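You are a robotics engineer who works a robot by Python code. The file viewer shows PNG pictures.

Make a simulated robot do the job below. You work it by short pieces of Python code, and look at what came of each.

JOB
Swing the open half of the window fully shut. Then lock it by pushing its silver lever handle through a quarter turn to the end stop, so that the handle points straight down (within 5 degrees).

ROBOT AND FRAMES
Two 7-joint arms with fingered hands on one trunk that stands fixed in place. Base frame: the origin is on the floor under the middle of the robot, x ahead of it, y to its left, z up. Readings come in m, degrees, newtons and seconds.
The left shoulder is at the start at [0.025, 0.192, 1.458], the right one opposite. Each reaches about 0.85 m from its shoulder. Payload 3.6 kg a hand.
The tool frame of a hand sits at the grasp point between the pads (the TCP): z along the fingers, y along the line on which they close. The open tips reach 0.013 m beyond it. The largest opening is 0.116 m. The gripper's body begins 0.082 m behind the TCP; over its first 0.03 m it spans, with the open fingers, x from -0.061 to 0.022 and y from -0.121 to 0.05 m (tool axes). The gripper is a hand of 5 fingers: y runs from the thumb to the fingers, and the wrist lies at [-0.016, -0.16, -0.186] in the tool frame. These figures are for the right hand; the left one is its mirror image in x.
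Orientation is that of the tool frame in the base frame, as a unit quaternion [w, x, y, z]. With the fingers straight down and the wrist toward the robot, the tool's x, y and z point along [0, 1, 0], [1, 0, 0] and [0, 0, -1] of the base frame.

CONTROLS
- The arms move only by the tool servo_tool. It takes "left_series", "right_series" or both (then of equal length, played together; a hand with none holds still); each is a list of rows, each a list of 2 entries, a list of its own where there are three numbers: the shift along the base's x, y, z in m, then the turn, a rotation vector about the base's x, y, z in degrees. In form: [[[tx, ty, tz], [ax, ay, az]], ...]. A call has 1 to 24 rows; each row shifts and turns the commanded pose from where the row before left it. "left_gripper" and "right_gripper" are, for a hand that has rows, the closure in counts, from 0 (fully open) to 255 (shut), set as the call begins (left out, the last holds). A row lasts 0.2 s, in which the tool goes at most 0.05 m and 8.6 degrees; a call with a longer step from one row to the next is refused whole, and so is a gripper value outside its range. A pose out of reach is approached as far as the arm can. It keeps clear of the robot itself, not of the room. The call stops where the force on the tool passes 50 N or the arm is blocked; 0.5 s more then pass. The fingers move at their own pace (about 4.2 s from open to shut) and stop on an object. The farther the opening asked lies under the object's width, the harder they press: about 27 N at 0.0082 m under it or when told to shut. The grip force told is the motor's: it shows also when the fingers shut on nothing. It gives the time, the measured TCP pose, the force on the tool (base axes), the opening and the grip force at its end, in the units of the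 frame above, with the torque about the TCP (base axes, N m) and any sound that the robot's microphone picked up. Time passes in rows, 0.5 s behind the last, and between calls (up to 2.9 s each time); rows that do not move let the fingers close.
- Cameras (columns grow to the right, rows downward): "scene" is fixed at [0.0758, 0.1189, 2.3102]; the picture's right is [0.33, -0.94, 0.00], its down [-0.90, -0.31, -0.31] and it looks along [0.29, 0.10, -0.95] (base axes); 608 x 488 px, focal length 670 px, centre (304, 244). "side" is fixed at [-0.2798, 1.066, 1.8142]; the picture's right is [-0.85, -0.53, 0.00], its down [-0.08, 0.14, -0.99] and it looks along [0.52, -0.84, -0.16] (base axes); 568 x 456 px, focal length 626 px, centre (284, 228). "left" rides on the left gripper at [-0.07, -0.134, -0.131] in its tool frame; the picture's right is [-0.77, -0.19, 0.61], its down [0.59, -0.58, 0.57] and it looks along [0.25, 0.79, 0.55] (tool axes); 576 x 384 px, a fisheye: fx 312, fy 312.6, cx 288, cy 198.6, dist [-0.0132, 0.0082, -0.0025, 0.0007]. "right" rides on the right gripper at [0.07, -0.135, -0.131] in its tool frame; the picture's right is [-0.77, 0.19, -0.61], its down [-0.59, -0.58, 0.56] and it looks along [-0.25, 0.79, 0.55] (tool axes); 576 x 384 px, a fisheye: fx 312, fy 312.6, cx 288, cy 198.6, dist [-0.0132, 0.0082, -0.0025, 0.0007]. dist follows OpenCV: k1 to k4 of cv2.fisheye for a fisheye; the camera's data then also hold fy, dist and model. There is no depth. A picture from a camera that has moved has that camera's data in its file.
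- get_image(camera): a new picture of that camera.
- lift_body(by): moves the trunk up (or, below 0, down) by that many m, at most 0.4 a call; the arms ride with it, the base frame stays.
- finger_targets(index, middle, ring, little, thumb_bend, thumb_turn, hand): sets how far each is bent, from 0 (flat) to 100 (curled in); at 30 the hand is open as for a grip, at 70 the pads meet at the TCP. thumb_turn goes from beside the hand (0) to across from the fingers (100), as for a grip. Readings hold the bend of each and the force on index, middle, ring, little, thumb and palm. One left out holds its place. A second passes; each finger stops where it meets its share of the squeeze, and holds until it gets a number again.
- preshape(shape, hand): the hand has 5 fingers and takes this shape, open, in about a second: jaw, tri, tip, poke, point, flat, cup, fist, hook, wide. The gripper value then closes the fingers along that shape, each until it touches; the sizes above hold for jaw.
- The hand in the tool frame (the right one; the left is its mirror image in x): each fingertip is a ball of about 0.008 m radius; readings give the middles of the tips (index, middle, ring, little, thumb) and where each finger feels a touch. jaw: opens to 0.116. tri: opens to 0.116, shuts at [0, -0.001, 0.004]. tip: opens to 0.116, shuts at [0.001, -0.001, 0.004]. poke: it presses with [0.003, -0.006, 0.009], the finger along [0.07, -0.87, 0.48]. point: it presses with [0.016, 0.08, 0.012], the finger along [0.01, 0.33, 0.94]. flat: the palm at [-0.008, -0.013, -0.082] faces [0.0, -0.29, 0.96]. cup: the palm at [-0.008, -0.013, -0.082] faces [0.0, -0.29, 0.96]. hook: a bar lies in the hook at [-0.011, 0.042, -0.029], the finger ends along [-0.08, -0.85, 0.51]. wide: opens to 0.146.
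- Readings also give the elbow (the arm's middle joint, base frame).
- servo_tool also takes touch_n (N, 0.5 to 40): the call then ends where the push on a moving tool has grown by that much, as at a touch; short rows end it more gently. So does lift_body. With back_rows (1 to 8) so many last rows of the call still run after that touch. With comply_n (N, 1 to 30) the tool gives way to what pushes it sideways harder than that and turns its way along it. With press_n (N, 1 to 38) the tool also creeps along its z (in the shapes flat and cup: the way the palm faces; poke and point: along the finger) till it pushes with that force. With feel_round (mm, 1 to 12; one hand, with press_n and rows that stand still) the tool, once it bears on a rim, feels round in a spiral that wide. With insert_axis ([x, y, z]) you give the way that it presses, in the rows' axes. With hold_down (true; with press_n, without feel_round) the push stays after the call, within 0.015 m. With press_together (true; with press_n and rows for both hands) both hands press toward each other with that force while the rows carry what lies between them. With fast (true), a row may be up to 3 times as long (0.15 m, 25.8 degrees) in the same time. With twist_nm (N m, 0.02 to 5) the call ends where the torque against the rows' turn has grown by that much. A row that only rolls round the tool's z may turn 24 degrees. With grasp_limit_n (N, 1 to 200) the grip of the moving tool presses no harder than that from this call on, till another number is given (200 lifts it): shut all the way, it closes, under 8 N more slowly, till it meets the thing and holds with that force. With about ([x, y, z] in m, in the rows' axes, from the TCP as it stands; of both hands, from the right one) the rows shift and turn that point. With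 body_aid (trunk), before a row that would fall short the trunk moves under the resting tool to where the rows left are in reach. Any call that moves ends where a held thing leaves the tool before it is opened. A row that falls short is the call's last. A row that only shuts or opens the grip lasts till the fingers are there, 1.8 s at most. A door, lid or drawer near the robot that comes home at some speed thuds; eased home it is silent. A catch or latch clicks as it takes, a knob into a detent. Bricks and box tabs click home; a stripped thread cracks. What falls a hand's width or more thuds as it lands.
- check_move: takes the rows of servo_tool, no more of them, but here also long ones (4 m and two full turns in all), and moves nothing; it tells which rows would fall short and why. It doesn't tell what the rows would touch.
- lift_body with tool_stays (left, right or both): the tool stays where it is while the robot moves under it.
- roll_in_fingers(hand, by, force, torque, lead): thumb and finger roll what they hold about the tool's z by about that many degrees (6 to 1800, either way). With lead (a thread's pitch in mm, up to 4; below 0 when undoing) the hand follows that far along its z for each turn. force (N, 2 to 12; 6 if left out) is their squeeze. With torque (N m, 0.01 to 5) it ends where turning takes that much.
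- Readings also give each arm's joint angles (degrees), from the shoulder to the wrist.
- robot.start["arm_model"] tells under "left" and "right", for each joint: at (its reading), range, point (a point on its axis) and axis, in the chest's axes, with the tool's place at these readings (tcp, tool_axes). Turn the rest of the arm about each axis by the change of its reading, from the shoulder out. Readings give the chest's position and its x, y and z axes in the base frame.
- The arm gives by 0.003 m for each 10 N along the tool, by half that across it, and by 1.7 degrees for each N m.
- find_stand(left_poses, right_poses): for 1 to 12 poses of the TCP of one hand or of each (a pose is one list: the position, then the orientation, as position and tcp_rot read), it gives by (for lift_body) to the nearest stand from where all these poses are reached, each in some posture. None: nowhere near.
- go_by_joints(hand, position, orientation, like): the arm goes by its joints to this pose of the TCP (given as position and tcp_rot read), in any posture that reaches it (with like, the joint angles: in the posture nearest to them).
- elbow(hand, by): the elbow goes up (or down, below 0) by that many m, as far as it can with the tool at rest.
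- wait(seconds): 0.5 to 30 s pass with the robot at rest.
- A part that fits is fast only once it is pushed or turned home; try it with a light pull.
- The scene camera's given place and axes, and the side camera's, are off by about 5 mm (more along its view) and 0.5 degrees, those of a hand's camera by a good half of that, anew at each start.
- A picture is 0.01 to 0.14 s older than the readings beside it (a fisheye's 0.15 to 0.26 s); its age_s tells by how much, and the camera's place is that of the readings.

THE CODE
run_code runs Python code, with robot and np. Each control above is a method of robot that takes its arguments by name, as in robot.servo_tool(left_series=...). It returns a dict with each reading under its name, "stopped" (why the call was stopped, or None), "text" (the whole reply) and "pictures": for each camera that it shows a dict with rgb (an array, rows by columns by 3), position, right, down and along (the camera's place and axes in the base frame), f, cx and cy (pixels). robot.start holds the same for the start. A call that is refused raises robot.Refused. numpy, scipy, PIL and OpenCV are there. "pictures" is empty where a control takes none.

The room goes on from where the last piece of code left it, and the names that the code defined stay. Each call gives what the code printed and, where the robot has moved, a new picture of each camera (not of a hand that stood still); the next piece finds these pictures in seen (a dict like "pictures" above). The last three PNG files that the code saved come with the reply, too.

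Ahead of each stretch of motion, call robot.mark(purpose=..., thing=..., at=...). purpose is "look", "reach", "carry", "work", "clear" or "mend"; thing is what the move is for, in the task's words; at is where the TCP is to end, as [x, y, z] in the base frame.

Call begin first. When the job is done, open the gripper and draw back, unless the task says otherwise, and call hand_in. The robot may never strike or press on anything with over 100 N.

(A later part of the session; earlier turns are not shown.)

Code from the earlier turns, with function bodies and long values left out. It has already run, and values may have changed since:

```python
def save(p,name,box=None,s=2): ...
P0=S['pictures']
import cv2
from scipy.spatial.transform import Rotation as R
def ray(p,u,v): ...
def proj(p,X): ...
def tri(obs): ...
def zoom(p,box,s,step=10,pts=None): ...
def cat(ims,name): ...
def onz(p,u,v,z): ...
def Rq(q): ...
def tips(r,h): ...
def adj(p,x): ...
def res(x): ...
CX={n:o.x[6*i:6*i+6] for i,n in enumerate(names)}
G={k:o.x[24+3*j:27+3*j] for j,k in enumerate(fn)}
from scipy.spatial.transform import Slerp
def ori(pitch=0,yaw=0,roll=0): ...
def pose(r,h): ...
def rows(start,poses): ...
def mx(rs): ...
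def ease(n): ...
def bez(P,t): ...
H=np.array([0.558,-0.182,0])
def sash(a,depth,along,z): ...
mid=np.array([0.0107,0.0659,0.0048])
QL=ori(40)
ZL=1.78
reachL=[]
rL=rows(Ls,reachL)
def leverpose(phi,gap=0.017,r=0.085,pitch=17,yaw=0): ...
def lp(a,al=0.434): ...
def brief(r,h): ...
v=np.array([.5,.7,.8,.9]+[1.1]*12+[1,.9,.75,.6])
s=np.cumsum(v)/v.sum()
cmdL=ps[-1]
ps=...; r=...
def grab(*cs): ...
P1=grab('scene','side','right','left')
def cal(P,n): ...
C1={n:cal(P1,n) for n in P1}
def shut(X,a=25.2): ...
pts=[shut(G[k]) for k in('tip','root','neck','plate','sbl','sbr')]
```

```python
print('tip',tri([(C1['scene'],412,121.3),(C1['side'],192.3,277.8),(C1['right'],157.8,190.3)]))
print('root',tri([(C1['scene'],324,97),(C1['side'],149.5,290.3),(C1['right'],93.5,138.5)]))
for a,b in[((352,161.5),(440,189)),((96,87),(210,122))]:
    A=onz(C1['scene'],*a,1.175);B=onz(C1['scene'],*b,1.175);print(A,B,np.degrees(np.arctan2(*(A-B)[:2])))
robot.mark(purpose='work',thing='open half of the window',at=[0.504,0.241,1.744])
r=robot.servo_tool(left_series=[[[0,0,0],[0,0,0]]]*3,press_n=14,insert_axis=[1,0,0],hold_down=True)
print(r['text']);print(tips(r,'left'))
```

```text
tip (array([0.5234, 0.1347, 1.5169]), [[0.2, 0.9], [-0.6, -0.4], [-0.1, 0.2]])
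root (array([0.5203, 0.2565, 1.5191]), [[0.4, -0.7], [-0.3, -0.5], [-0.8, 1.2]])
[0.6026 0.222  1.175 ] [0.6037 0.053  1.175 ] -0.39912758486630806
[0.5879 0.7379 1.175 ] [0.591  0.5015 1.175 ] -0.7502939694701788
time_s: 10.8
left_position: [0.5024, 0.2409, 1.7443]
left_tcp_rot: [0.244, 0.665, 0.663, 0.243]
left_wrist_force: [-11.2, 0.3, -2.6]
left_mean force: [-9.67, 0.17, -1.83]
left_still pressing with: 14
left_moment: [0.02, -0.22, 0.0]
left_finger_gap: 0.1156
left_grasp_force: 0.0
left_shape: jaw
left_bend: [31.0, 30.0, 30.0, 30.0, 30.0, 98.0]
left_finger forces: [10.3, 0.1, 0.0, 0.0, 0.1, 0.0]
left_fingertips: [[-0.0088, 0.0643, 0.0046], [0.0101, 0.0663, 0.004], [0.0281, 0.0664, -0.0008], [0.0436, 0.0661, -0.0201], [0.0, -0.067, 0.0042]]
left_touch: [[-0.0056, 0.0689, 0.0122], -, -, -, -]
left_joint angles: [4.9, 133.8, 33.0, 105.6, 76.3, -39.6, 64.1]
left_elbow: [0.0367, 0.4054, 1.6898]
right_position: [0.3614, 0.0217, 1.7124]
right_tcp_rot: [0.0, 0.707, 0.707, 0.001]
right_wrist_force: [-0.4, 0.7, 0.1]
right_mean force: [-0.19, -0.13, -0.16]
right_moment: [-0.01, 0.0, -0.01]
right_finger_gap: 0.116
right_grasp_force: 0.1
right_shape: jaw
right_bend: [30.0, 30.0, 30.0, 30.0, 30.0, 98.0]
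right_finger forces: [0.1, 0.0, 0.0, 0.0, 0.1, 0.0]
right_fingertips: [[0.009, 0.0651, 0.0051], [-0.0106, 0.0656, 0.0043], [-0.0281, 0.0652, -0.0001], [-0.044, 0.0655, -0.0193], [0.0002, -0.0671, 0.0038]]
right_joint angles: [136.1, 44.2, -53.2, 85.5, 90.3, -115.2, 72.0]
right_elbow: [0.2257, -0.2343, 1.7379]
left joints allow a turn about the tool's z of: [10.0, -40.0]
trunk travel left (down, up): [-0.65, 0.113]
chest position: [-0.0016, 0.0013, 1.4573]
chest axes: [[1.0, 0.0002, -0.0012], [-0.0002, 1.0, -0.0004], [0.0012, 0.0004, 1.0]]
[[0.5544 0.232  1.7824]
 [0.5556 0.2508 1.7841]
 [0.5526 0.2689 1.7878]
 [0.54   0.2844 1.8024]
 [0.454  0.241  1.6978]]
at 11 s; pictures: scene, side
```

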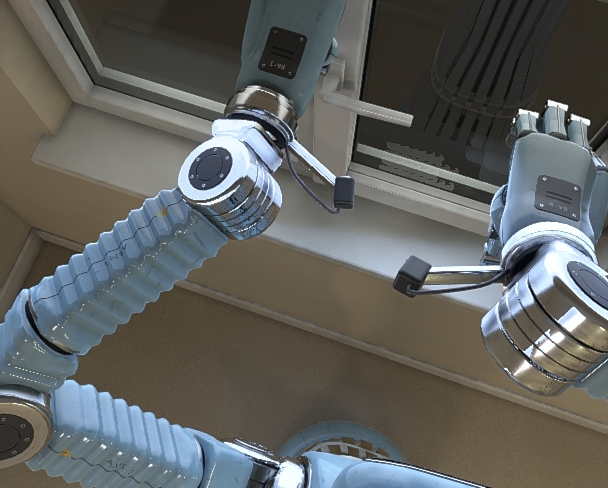

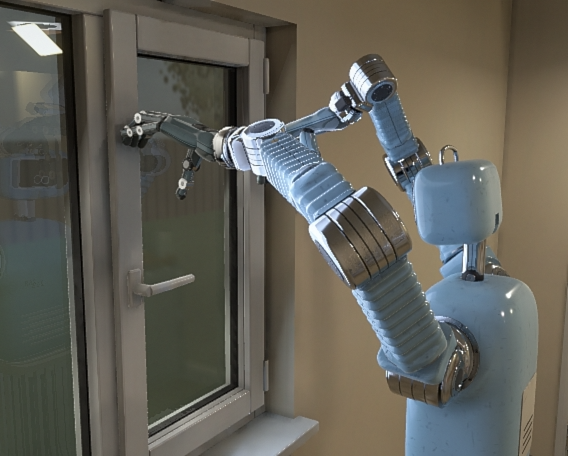

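```python
def shift(Pa,Pb,box):
    g=lambda p:cv2.GaussianBlur(cv2.cvtColor(np.asarray(p['rgb']).astype(np.uint8),cv2.COLOR_RGB2GRAY).astype(np.float32),(0,0),0.8)[box[1]:box[3],box[0]:box[2]]
    M=np.eye(2,3,dtype=np.float32)
    c,M=cv2.findTransformECC(g(Pa),g(Pb),M,cv2.MOTION_TRANSLATION);return c,M[:,2]
print(shift(P1['scene'],seen['scene'],(370,95,425,135)),shift(P1['side'],seen['side'],(148,265,205,305)))
P2=dict(seen)
AX=np.array([0.522,0.2555,1.518])
robot.mark(purpose='reach',thing='silver lever handle',at=leverpose(0,0.03)[0].tolist())
r=robot.preshape(shape='flat',hand='right');print(r['text'])
```

```text
(0.9999225196906388, array([-0.0297, -0.0239], dtype=float32)) (0.9998777697836255, array([-0.0177,  0.017 ], dtype=float32))
time_s: 11.7
left_position: [0.5023, 0.241, 1.7443]
left_tcp_rot: [0.244, 0.666, 0.662, 0.243]
left_wrist_force: [-12.8, -0.6, -3.4]
left_still pressing with: 14
left_moment: [0.05, -0.27, -0.04]
left_finger_gap: 0.1157
left_grasp_force: 0.1
left_shape: jaw
left_bend: [31.0, 30.0, 30.0, 30.0, 30.0, 98.0]
left_finger forces: [10.8, 1.7, 0.1, 0.0, 0.1, 0.0]
left_fingertips: [[-0.0088, 0.0643, 0.0046], [0.0096, 0.0666, 0.0053], [0.0281, 0.0664, -0.0008], [0.0436, 0.0661, -0.0201], [0.0, -0.067, 0.0042]]
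left_touch: [[-0.0062, 0.0701, 0.0123], [0.0106, 0.07, 0.0096], -, -, -]
left_joint angles: [4.8, 133.8, 33.0, 105.6, 76.3, -39.5, 64.0]
left_elbow: [0.0364, 0.4055, 1.6869]
right_position: [0.361, 0.0217, 1.7126]
right_tcp_rot: [0.0, 0.707, 0.707, 0.001]
right_wrist_force: [0.0, -0.3, -0.2]
right_moment: [-0.05, -0.03, -0.03]
right_finger_gap: 0.1081
right_grasp_force: 0.1
right_shape: flat
right_bend: [4.0, 3.0, 3.0, 5.0, 74.0, 5.0]
right_finger forces: [0.0, 0.0, 0.1, 0.1, 0.1, 0.0]
right_fingertips: [[0.0128, 0.1105, -0.0298], [-0.0116, 0.1243, -0.0242], [-0.0347, 0.1132, -0.0299], [-0.0587, 0.0838, -0.0401], [0.0482, 0.0469, -0.0601]]
right_joint angles: [136.1, 44.1, -53.2, 85.5, 90.3, -115.2, 72.0]
right_elbow: [0.2257, -0.2343, 1.7379]
trunk travel left (down, up): [-0.65, 0.113]
chest position: [-0.0019, 0.0013, 1.4574]
chest axes: [[1.0, 0.0003, -0.0009], [-0.0003, 1.0, -0.0003], [0.0009, 0.0003, 1.0]]
at 12 s; pictures: scene, right, side
```

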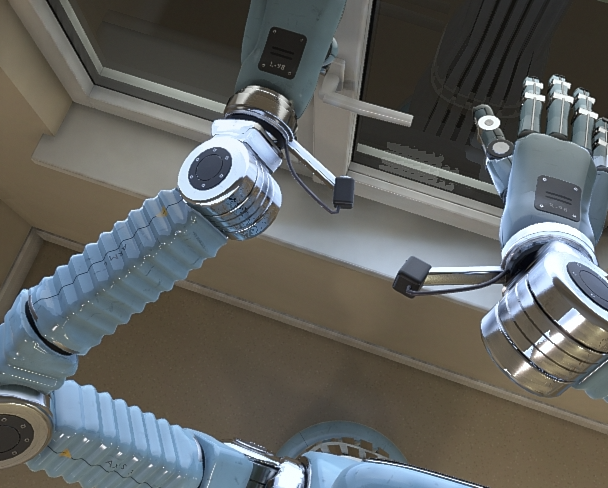

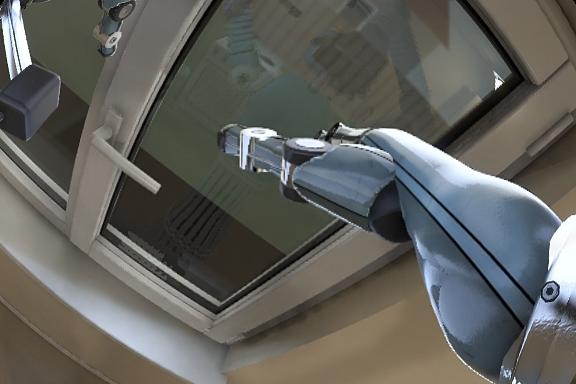

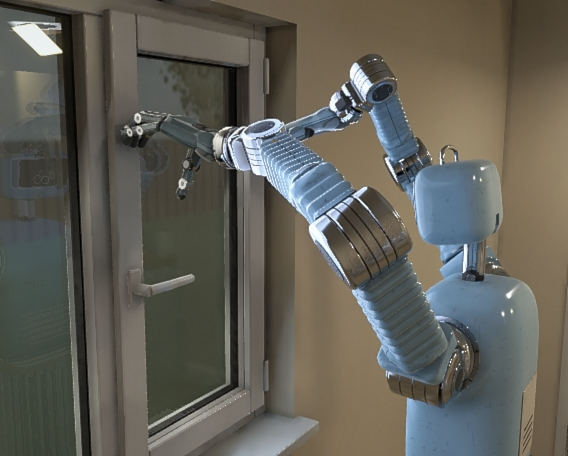

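```python
Rs=pose(r,'right');Lp=pose(r,'left')
pad=np.array([-0.0116,0.1066,-0.0313])
def lv(phi,gap=0.016): return leverpose(phi,gap,0.085,20)
end=lv(0,0.030)
g0=Rs[0]+Rs[1].apply(pad);g1=end[0]+end[1].apply(pad)
sl=Slerp([0,1],R.concatenate([Rs[1],end[1]]))
sph=[([0.07,-0.135,-0.131],0.03),([-0.016,-0.16,-0.186],0.06),([-0.016,-0.1,-0.13],0.04),([-0.016,-0.04,-0.1],0.045),([-0.016,0.02,-0.075],0.045)]
sphL=[(Lp[0]+Lp[1].apply(np.array(c)*[-1,1,1]),q) for c,q in sph+[([0,-0.067,0.004],0.015)]]
reachR=[]
for t in ease(13):
    g=bez([g0,[0.485,0.025,1.64],[0.522,0.15,1.60],g1],t);Q=sl(t);p=g-Q.apply(pad);reachR.append((p,Q))
    print(g,round(min(np.linalg.norm(p+Q.apply(c)-cl)-q-ql for c,q in sph for cl,ql in sphL),3))
rR=rows(Rs,reachR);print(mx(rR))
print(robot.check_move(right_series=rows(Rs,reachR+[lv(a) for a in np.linspace(0,98,11)]))['text'])
```

```text
[0.4694 0.012  1.7334] 0.079
[0.4727 0.0167 1.7172] 0.065
[0.4775 0.0253 1.6977] 0.049
[0.4834 0.0386 1.6767] 0.036
[0.4904 0.0563 1.6558] 0.029
[0.4977 0.0771 1.6359] 0.034
[0.5048 0.0993 1.6175] 0.043
[0.511  0.1205 1.6009] 0.041
[0.5159 0.1388 1.586 ] 0.047
[0.5193 0.1529 1.5729] 0.059
[0.5211 0.1625 1.5619] 0.071
[0.5219 0.168  1.5534] 0.08
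[0.522  0.1705 1.548 ] 0.087
(np.float64(0.03267176414394148), np.float64(2.0653509811443187))
every row is in reach
right fingertips at the last pose, as now bent (base frame): [[0.531, 0.248, 1.455], [0.545, 0.253, 1.431], [0.533, 0.254, 1.407], [0.501, 0.258, 1.384], [0.46, 0.237, 1.489]]
at 12 s; pictures: scene, side
```

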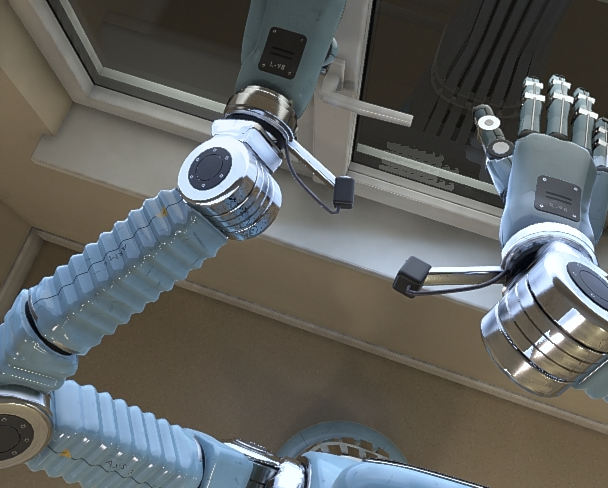

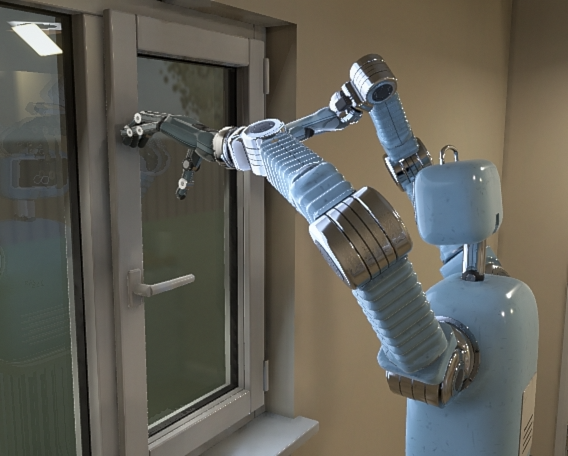

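```python
reachR=[]
for t in ease(13):
    g=bez([g0,[0.485,0.02,1.63],[0.52,0.14,1.59],g1],t);Q=sl(t);reachR.append((g-Q.apply(pad),Q))
robot.mark(purpose='reach',thing='silver lever handle',at=end[0].tolist())
r=robot.servo_tool(right_series=rows(Rs,reachR));cmdR=reachR[-1]
print(r['text']);print(end[0]);print(tips(r,'right'))
```

```text
time_s: 15.7
left_position: [0.5021, 0.24, 1.7427]
left_tcp_rot: [0.245, 0.665, 0.662, 0.243]
left_wrist_force: [-15.1, 0.2, -4.5]
left_still pressing with: 14
left_moment: [0.04, -0.31, -0.11]
left_finger_gap: 0.1154
left_grasp_force: 0.1
left_shape: jaw
left_bend: [29.0, 30.0, 30.0, 30.0, 30.0, 98.0]
left_finger forces: [15.0, 0.0, 0.1, 0.1, 0.1, 0.0]
left_fingertips: [[-0.0088, 0.0669, 0.0046], [0.0097, 0.0661, 0.0039], [0.0281, 0.0664, -0.0008], [0.0436, 0.0661, -0.0201], [0.0, -0.067, 0.0042]]
left_touch: [[-0.0068, 0.0715, 0.0109], -, -, -, -]
left_joint angles: [5.0, 133.5, 32.9, 105.9, 76.1, -39.6, 64.1]
left_elbow: [0.0341, 0.4088, 1.6884]
right_position: [0.4358, 0.182, 1.4832]
right_tcp_rot: [0.121, 0.696, 0.696, 0.124]
right_wrist_force: [0.1, 0.1, 0.0]
right_moment: [0.03, 0.04, -0.01]
right_finger_gap: 0.0
right_grasp_force: 0.0
right_shape: flat
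right_bend: [0.0, 0.0, 0.0, 0.0, 82.0, 0.0]
right_finger forces: [0.0, 0.1, 0.0, 0.1, 0.1, 0.1]
right_fingertips: [[0.0129, 0.1156, -0.036], [-0.011, 0.13, -0.0303], [-0.036, 0.1168, -0.0349], [-0.0608, 0.0857, -0.0459], [0.0411, 0.0508, -0.0619]]
right_joint angles: [133.6, 20.5, -86.1, 105.1, 64.9, -92.1, 115.2]
right_elbow: [0.265, -0.1083, 1.6943]
right joints allow a turn about the tool's z of: [20.0, -70.0]
trunk travel left (down, up): [-0.65, 0.113]
chest position: [-0.0033, 0.0013, 1.4575]
chest axes: [[1.0, 0.0001, -0.0005], [-0.0001, 1.0, -0.0005], [0.0005, 0.0005, 1.0]]
[0.4325 0.1821 1.4821]
[[0.5322 0.1947 1.5566]
 [0.5477 0.1708 1.556 ]
 [0.5337 0.1458 1.5557]
 [0.5007 0.1209 1.5553]
 [0.4624 0.2228 1.5589]]
at 16 s; pictures: scene, right, side
```

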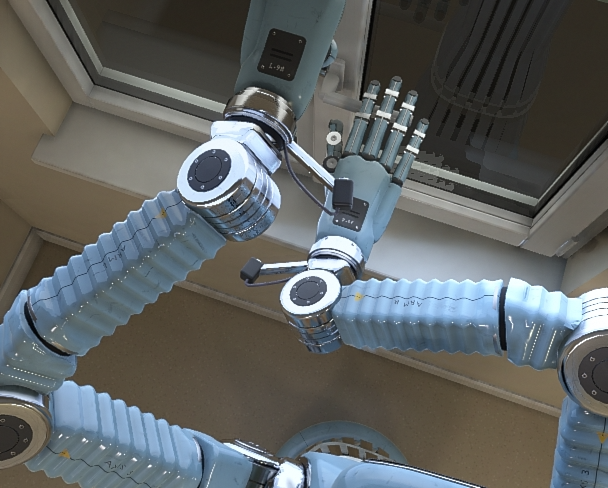

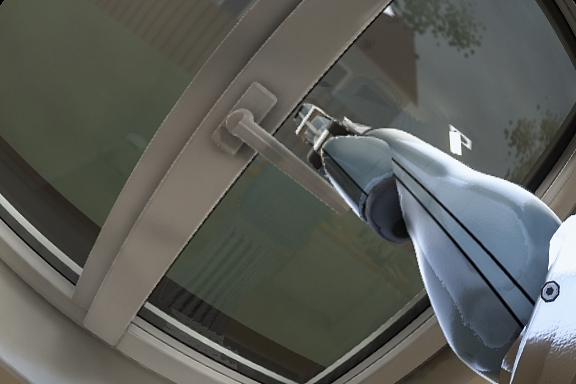

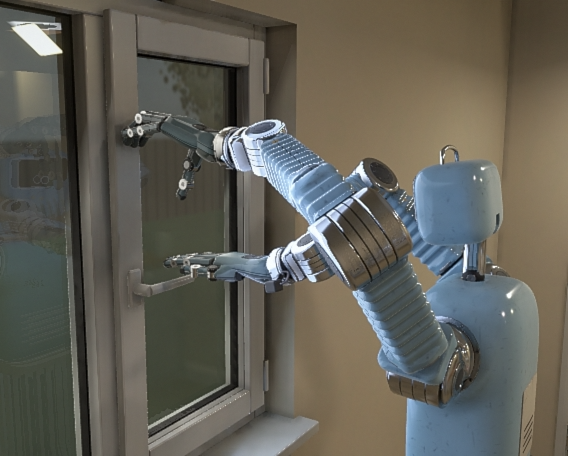

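```python
P3=dict(seen);c3=cal(P3,'right')
print(proj(c3,AX),proj(c3,AX+[0,-.121,0]))
pad=np.array([-0.011,0.110,-0.0364])
Rs=pose(r,'right')
ps=[lv(0,0.027),lv(0,0.017)]+[lv(a) for a in np.arange(5,81,5)]
rr=rows(Rs,ps);print(mx(rr))
ck=robot.check_move(right_series=rows(Rs,ps+[lv(86),lv(92),lv(98)]))['text'];print(ck)
if ck.startswith('every row'):
    robot.mark(purpose='work',thing='silver lever handle',at=lv(90)[0].tolist())
    r=robot.servo_tool(right_series=rr,touch_n=28);cmdR=ps[-1]
    print(r['text']);print(ps[-1][0]);print(tips(r,'right'))
```

```text
[239.418  122.5247] [347.579  208.8774]
(np.float64(0.011092254448928746), np.float64(5.00000000000001))
every row is in reach
right fingertips at the last pose, as now bent (base frame): [[0.528, 0.248, 1.454], [0.542, 0.251, 1.43], [0.53, 0.254, 1.405], [0.497, 0.258, 1.38], [0.459, 0.241, 1.481]]
time_s: 22.2
left_position: [0.5016, 0.2358, 1.7462]
left_tcp_rot: [0.247, 0.662, 0.664, 0.245]
left_wrist_force: [-13.8, 3.0, -1.5]
left_still pressing with: 14
left_moment: [-0.08, -0.44, 0.15]
left_finger_gap: 0.1152
left_grasp_force: 0.1
left_shape: jaw
left_bend: [30.0, 30.0, 30.0, 30.0, 30.0, 98.0]
left_finger forces: [14.0, 0.0, 0.0, 0.1, 0.1, 0.0]
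left_fingertips: [[-0.0088, 0.0653, 0.0039], [0.0097, 0.0661, 0.0039], [0.0281, 0.0664, -0.0008], [0.0436, 0.0661, -0.0201], [0.0, -0.067, 0.0042]]
left_touch: [[-0.0067, 0.0705, 0.011], -, -, -, -]
left_joint angles: [4.9, 133.8, 32.8, 105.8, 75.2, -39.8, 65.4]
left_elbow: [0.0353, 0.4047, 1.6855]
right_position: [0.4381, 0.2812, 1.4395]
right_tcp_rot: [-0.314, 0.624, 0.451, 0.556]
right_wrist_force: [3.0, -21.5, 11.1]
right_moment: [-1.3, -1.02, -1.65]
right_finger_gap: 0.108
right_grasp_force: 0.1
right_shape: flat
right_bend: [0.0, 0.0, 0.0, 0.0, 82.0, 0.0]
right_finger forces: [0.1, 0.0, 24.4, 0.1, 0.0, 0.0]
right_fingertips: [[0.0127, 0.1144, -0.0362], [-0.011, 0.13, -0.0303], [-0.0357, 0.1157, -0.0352], [-0.0608, 0.0857, -0.0459], [0.0411, 0.0508, -0.0619]]
right_touch: [-, -, [-0.0372, 0.1101, -0.0348], -, -]
right_joint angles: [84.7, 1.6, -73.4, 105.8, -7.0, -101.4, 164.3]
right_elbow: [0.3303, -0.0881, 1.4261]
right joints allow a turn about the tool's z of: [70.0, -190.0]
trunk travel left (down, up): [-0.65, 0.113]
chest position: [-0.0024, -0.0041, 1.4578]
chest axes: [[1.0, -0.0006, -0.0001], [0.0006, 1.0, 0.0031], [0.0001, -0.0031, 1.0]]
[0.4311 0.2976 1.4354]
[[0.5272 0.2063 1.4711]
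 [0.5444 0.2003 1.4486]
 [0.53   0.1963 1.4238]
 [0.4989 0.1933 1.398 ]
 [0.458  0.2146 1.4967]]
at 22 s; pictures: scene, right, left, side
```

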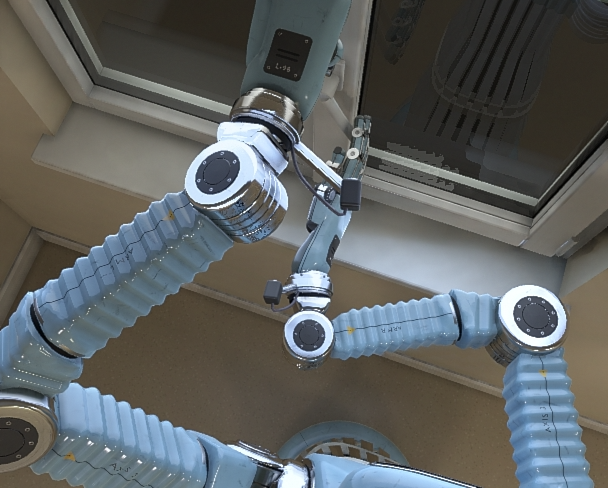

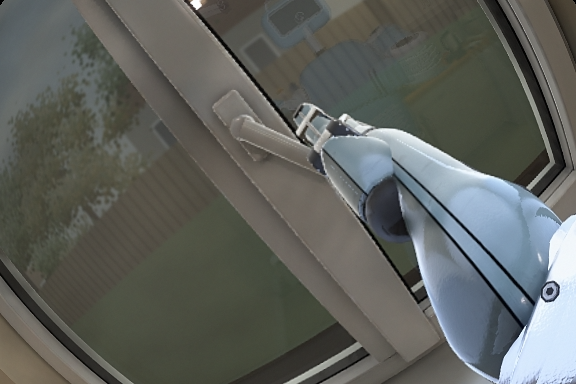

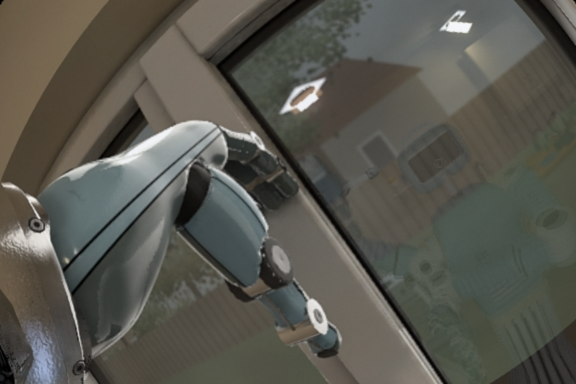

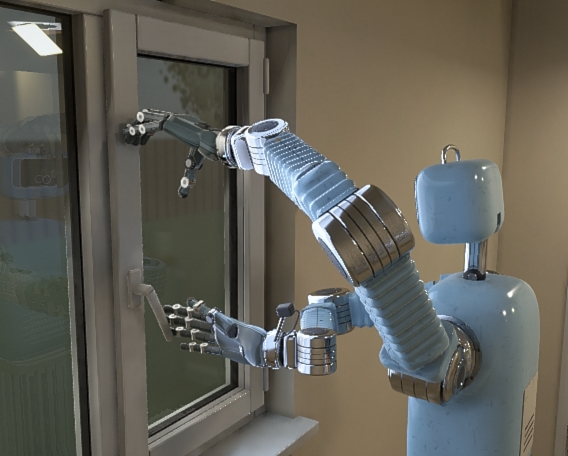

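```python
P4=dict(seen)
def hpts(a): return [AX+R.from_euler('x',a,degrees=True).apply([0,-q,0]) for q in (0,.04,.08,.121)]
zoom(cal(P4,'side'),(110,260,240,370),8,10,hpts(66)).save('a.png')
ringp=np.array([-0.036,0.110,-0.0364])
c0=cmdR[0]+cmdR[1].apply(ringp);Q0=cmdR[1]
def more(d):
    v=R.from_euler('x',d,degrees=True).apply(c0-AX);v[1:]*=1-0.02*min(d/24,1)
    Q=R.from_euler('x',0.68*min(d,26),degrees=True)*Q0
    return AX+v-Q.apply(ringp),Q
ps=[more(d) for d in (3,6,9,12,15,18,21,23,25,27,29,31,33)]
rr=rows(cmdR,ps)
ck=robot.check_move(right_series=rr)['text'];print(ck)
if ck.startswith('every row'):
    robot.mark(purpose='work',thing='silver lever handle',at=lv(92)[0].tolist())
    r=robot.servo_tool(right_series=rr,touch_n=9)
    print(r['text']);print(tips(r,'right'))
```

```text
every row is in reach
right fingertips at the last pose, as now bent (base frame): [[0.527, 0.276, 1.46], [0.542, 0.279, 1.436], [0.529, 0.283, 1.411], [0.497, 0.286, 1.386], [0.459, 0.27, 1.487]]
time_s: 24.3
left_position: [0.5019, 0.2371, 1.7473]
left_tcp_rot: [0.247, 0.662, 0.663, 0.247]
left_wrist_force: [-14.8, 1.5, -1.0]
left_still pressing with: 14
left_moment: [-0.07, -0.49, 0.01]
left_finger_gap: 0.1151
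left_grasp_force: 0.0
left_shape: jaw
left_bend: [30.0, 30.0, 30.0, 30.0, 30.0, 98.0]
left_finger forces: [14.2, 0.0, 0.0, 0.1, 0.0, 0.0]
left_fingertips: [[-0.0102, 0.0667, 0.004], [0.0097, 0.0661, 0.0039], [0.0281, 0.0664, -0.0008], [0.0436, 0.0661, -0.0201], [0.0, -0.067, 0.0042]]
left_touch: [[-0.0058, 0.0711, 0.0115], -, -, -, -]
left_joint angles: [5.0, 133.7, 32.9, 105.8, 75.3, -39.5, 65.0]
left_elbow: [0.0345, 0.4042, 1.6848]
right_position: [0.4424, 0.3007, 1.446]
right_tcp_rot: [-0.358, 0.602, 0.378, 0.606]
right_wrist_force: [3.4, -15.3, 0.4]
right_moment: [-0.5, -0.1, -1.06]
right_finger_gap: 0.108
right_grasp_force: 0.1
right_shape: flat
right_bend: [0.0, 0.0, 5.0, 0.0, 82.0, 0.0]
right_finger forces: [0.1, 0.1, 15.6, 0.0, 0.0, 0.1]
right_fingertips: [[0.0127, 0.1144, -0.0362], [-0.011, 0.13, -0.0303], [-0.0393, 0.1103, -0.0243], [-0.0608, 0.0857, -0.0459], [0.0411, 0.0508, -0.0619]]
right_touch: [-, -, [-0.0391, 0.1039, -0.0241], -, -]
right_joint angles: [79.4, -5.7, -70.8, 97.7, -17.7, -100.1, 169.4]
right_elbow: [0.3156, -0.0569, 1.3893]
right joints allow a turn about the tool's z of: [50.0, -190.0]
trunk travel left (down, up): [-0.65, 0.113]
chest position: [-0.0004, -0.0038, 1.4571]
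chest axes: [[1.0, 0.0014, -0.001], [-0.0014, 1.0, 0.0023], [0.001, -0.0023, 1.0]]
stopped in row 8 (right hand): the force on the tool changed by as much as was asked; the commanded pose now lies on the row's line, as far along as the tool got
[[0.5272 0.2164 1.4622]
 [0.5442 0.214  1.4388]
 [0.53   0.2277 1.4099]
 [0.4987 0.2194 1.388 ]
 [0.4583 0.2233 1.4891]]
at 24 s; pictures: scene, right, side, a.png
```

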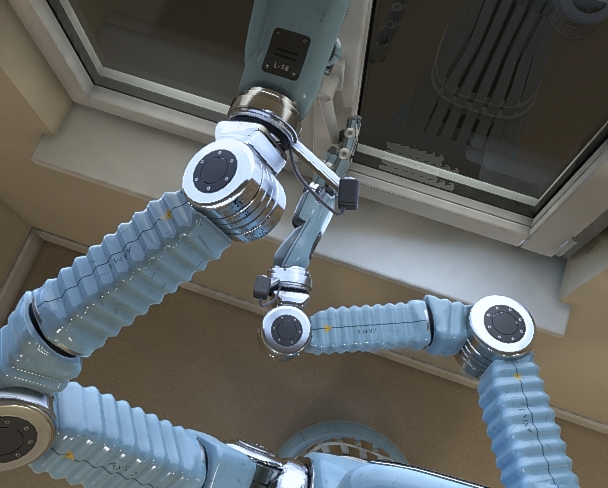

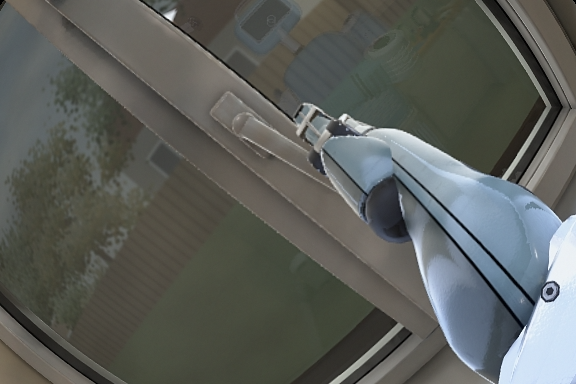

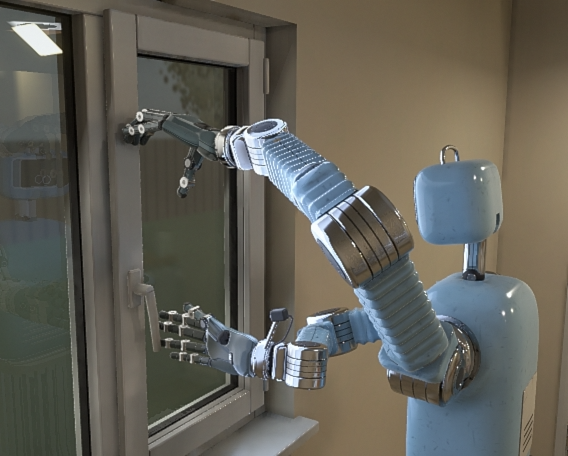

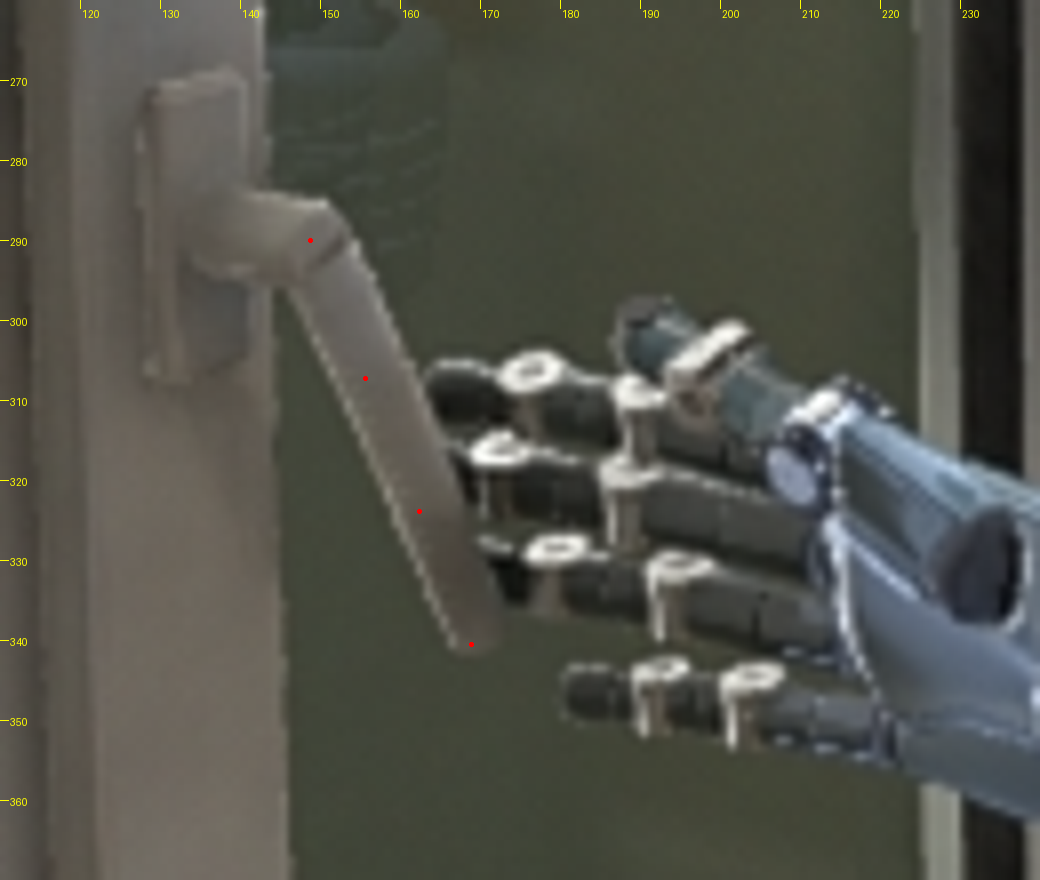

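```python
P5=dict(seen)
zoom(cal(P5,'side'),(110,260,240,370),8,10,hpts(90)+hpts(80)).save('a.png')
zoom(cal(P5,'right'),(200,80,360,210),7,10,hpts(90)+hpts(80)).save('b.png')
zoom(cal(P5,'scene'),(290,50,400,190),7,10,hpts(90)+hpts(80)).save('c.png')
for d in (15,18,21,23):print(d,more(d)[0],more(d)[1].as_quat())
```

```text
15 [0.4311 0.3209 1.4447] [ 0.5785  0.4046  0.5799 -0.4066]
18 [0.4311 0.3253 1.4473] [ 0.5712  0.3942  0.587  -0.4168]
21 [0.4311 0.3296 1.4502] [ 0.5637  0.3837  0.594  -0.4269]
23 [0.4311 0.3324 1.4522] [ 0.5586  0.3766  0.5985 -0.4336]
at 24 s; pictures: a.png, b.png, c.png
```

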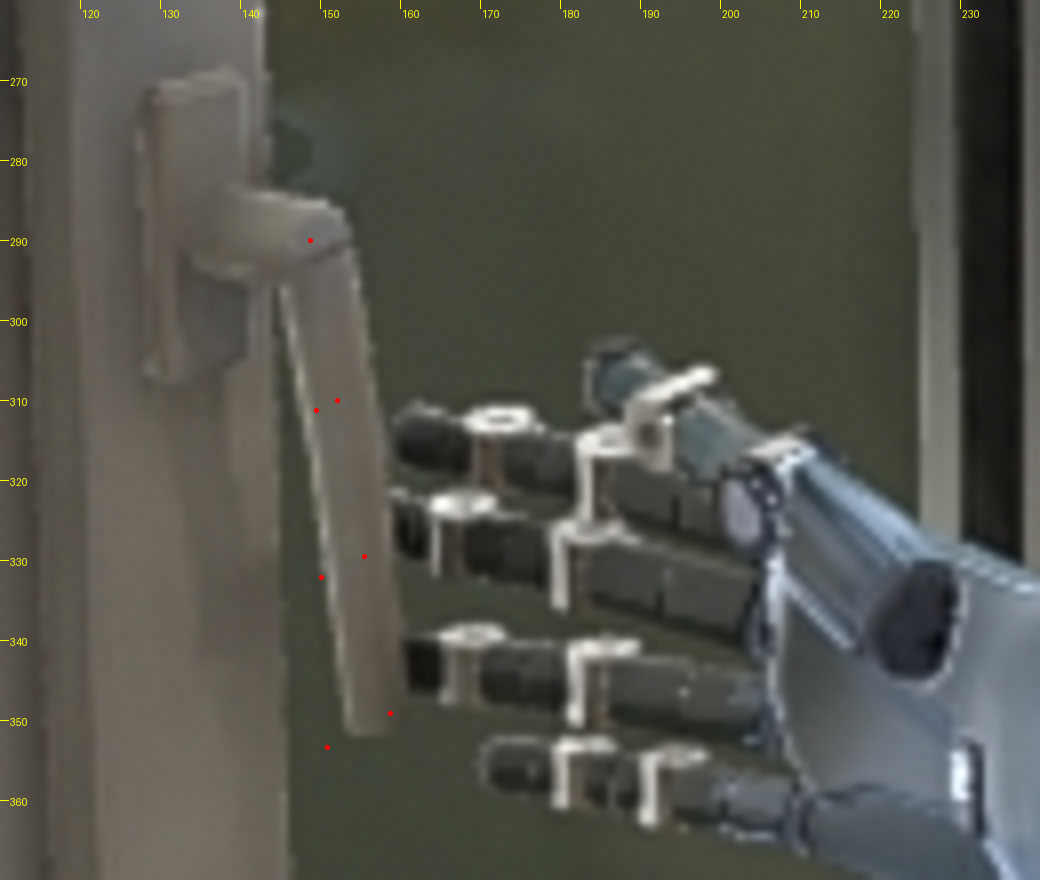

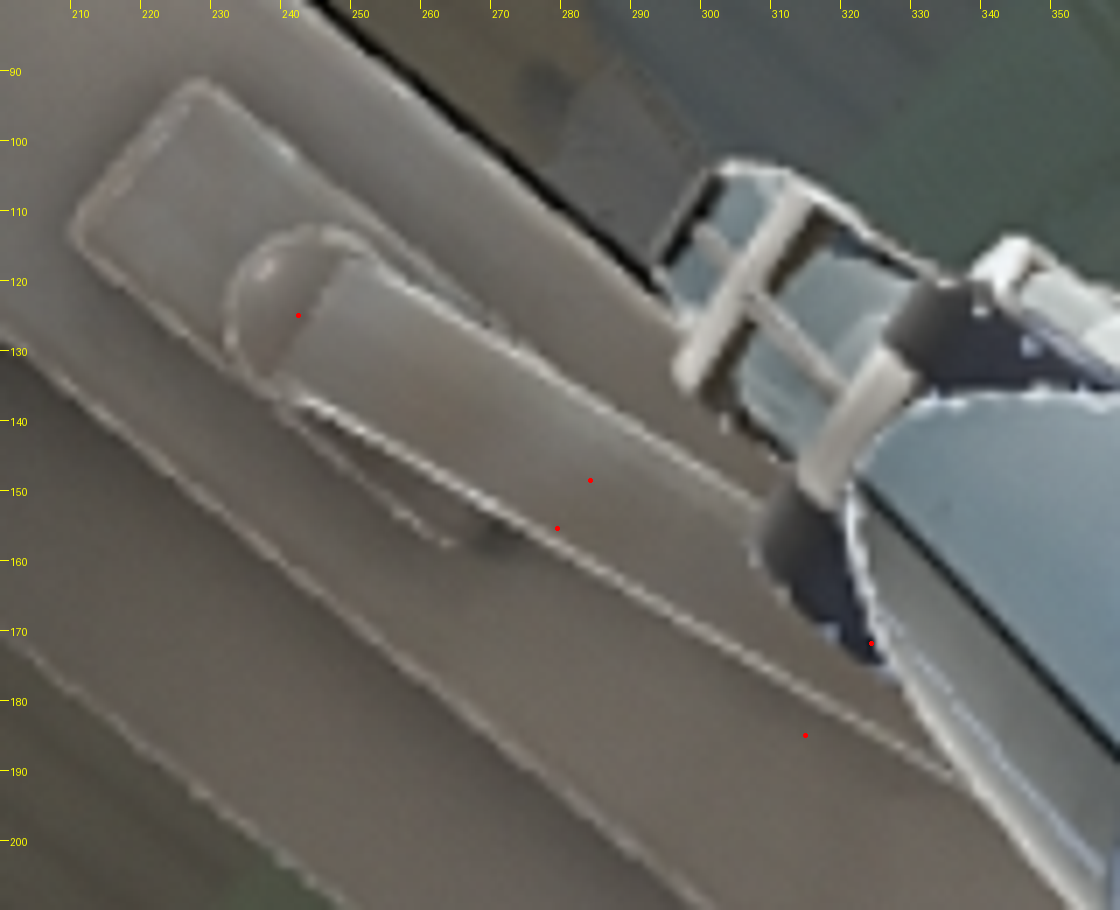

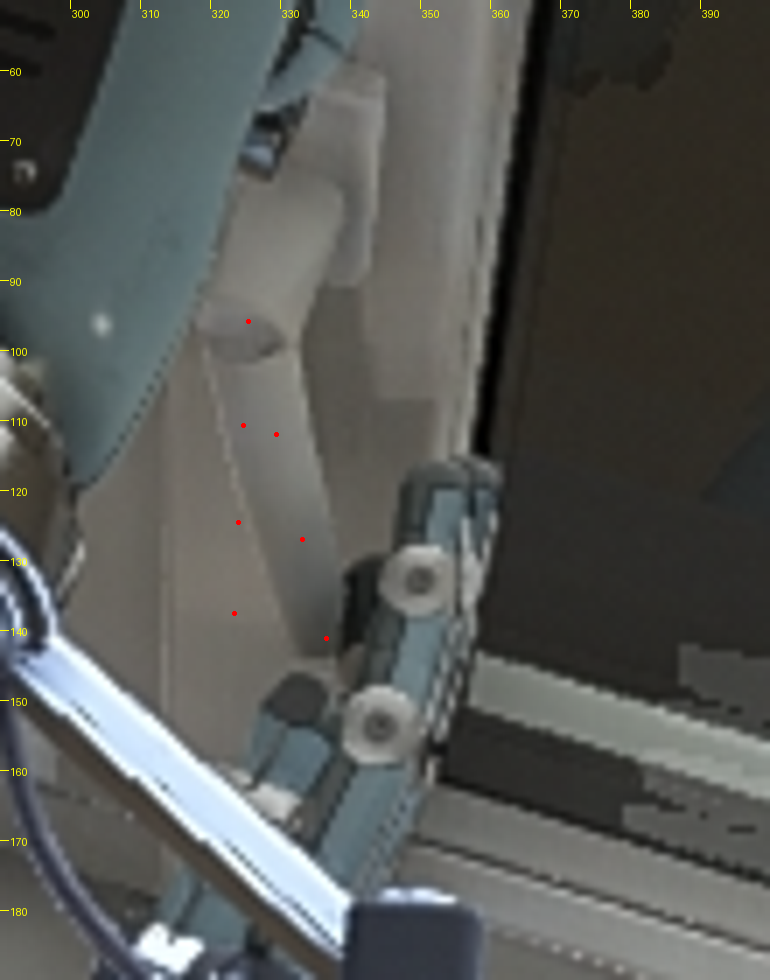

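```python
Rs=pose(r,'right');rp=np.array([-0.039,0.104,-0.027]);c0=Rs[0]+Rs[1].apply(rp)
ps=[]
for i in range(1,15):
    t=i/14;Q=R.from_euler('x',6*min(1,t*1.5),degrees=True)*Rs[1]
    ps.append((c0+np.array([0,0.049*t,0])-Q.apply(rp),Q))
rr=rows(Rs,ps)
ck=robot.check_move(right_series=rr)['text'];print(ck)
if ck.startswith('every row'):
    robot.mark(purpose='work',thing='silver lever handle',at=[0.44,0.325,1.45])
    r=robot.servo_tool(right_series=rr,touch_n=23)
    print(r['text']);print(tips(r,'right'))
    P6=grab('side','right','scene')
    zoom(cal(P6,'side'),(110,260,240,370),8,10,hpts(90)+hpts(80)).save('a.png')
    zoom(cal(P6,'right'),(200,80,360,210),7,10,hpts(90)+hpts(80)).save('b.png')
```

```text
every row is in reach
right fingertips at the last pose, as now bent (base frame): [[0.526, 0.276, 1.459], [0.542, 0.277, 1.435], [0.528, 0.293, 1.409], [0.498, 0.286, 1.385], [0.458, 0.276, 1.486]]
time_s: 27.6
left_position: [0.5025, 0.2342, 1.7485]
left_tcp_rot: [0.249, 0.661, 0.663, 0.247]
left_wrist_force: [-15.9, 5.0, -0.4]
left_still pressing with: 14
left_moment: [-0.2, -0.66, 0.12]
left_finger_gap: 0.1152
left_grasp_force: 0.0
left_shape: jaw
left_bend: [30.0, 30.0, 30.0, 30.0, 30.0, 98.0]
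left_finger forces: [16.6, 0.1, 0.0, 0.0, 0.1, 0.1]
left_fingertips: [[-0.0075, 0.065, 0.0042], [0.0097, 0.0661, 0.0039], [0.0281, 0.0664, -0.0008], [0.0436, 0.0661, -0.0201], [0.0, -0.067, 0.0042]]
left_touch: [[-0.0066, 0.0707, 0.012], -, -, -, -]
left_joint angles: [5.2, 133.6, 32.8, 105.8, 75.0, -39.9, 65.4]
left_elbow: [0.0356, 0.4048, 1.6868]
right_position: [0.4461, 0.334, 1.4511]
right_tcp_rot: [-0.375, 0.595, 0.33, 0.63]
right_wrist_force: [1.6, -30.9, -4.0]
right_moment: [-0.76, 0.29, -2.3]
right_finger_gap: 0.0001
right_grasp_force: 0.2
right_shape: flat
right_bend: [0.0, 0.0, 0.0, 0.0, 82.0, 0.0]
right_finger forces: [3.6, 1.8, 26.0, 0.0, 0.0, 0.0]
right_fingertips: [[0.0128, 0.1149, -0.0367], [-0.0115, 0.1298, -0.032], [-0.0372, 0.1175, -0.0377], [-0.0608, 0.0857, -0.0459], [0.0411, 0.0508, -0.0619]]
right_touch: [[0.0132, 0.1092, -0.0349], [-0.0124, 0.1068, -0.0383], [-0.0363, 0.1108, -0.0375], -, -]
right_joint angles: [76.9, -16.1, -66.5, 84.2, -25.3, -96.3, 171.3]
right_elbow: [0.2848, -0.0167, 1.3695]
right joints allow a turn about the tool's z of: [20.0, -190.0]
trunk travel left (down, up): [-0.65, 0.113]
chest position: [-0.0026, -0.0061, 1.4575]
chest axes: [[1.0, -0.0025, -0.0006], [0.0025, 1.0, 0.0043], [0.0006, -0.0043, 1.0]]
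heard: thud
[[0.5269 0.2438 1.4576]
 [0.5424 0.2423 1.4333]
 [0.5292 0.2456 1.4076]
 [0.4979 0.2563 1.3845]
 [0.4585 0.2519 1.4859]]
at 28 s; pictures: scene, right, left, side, a.png, b.png
```

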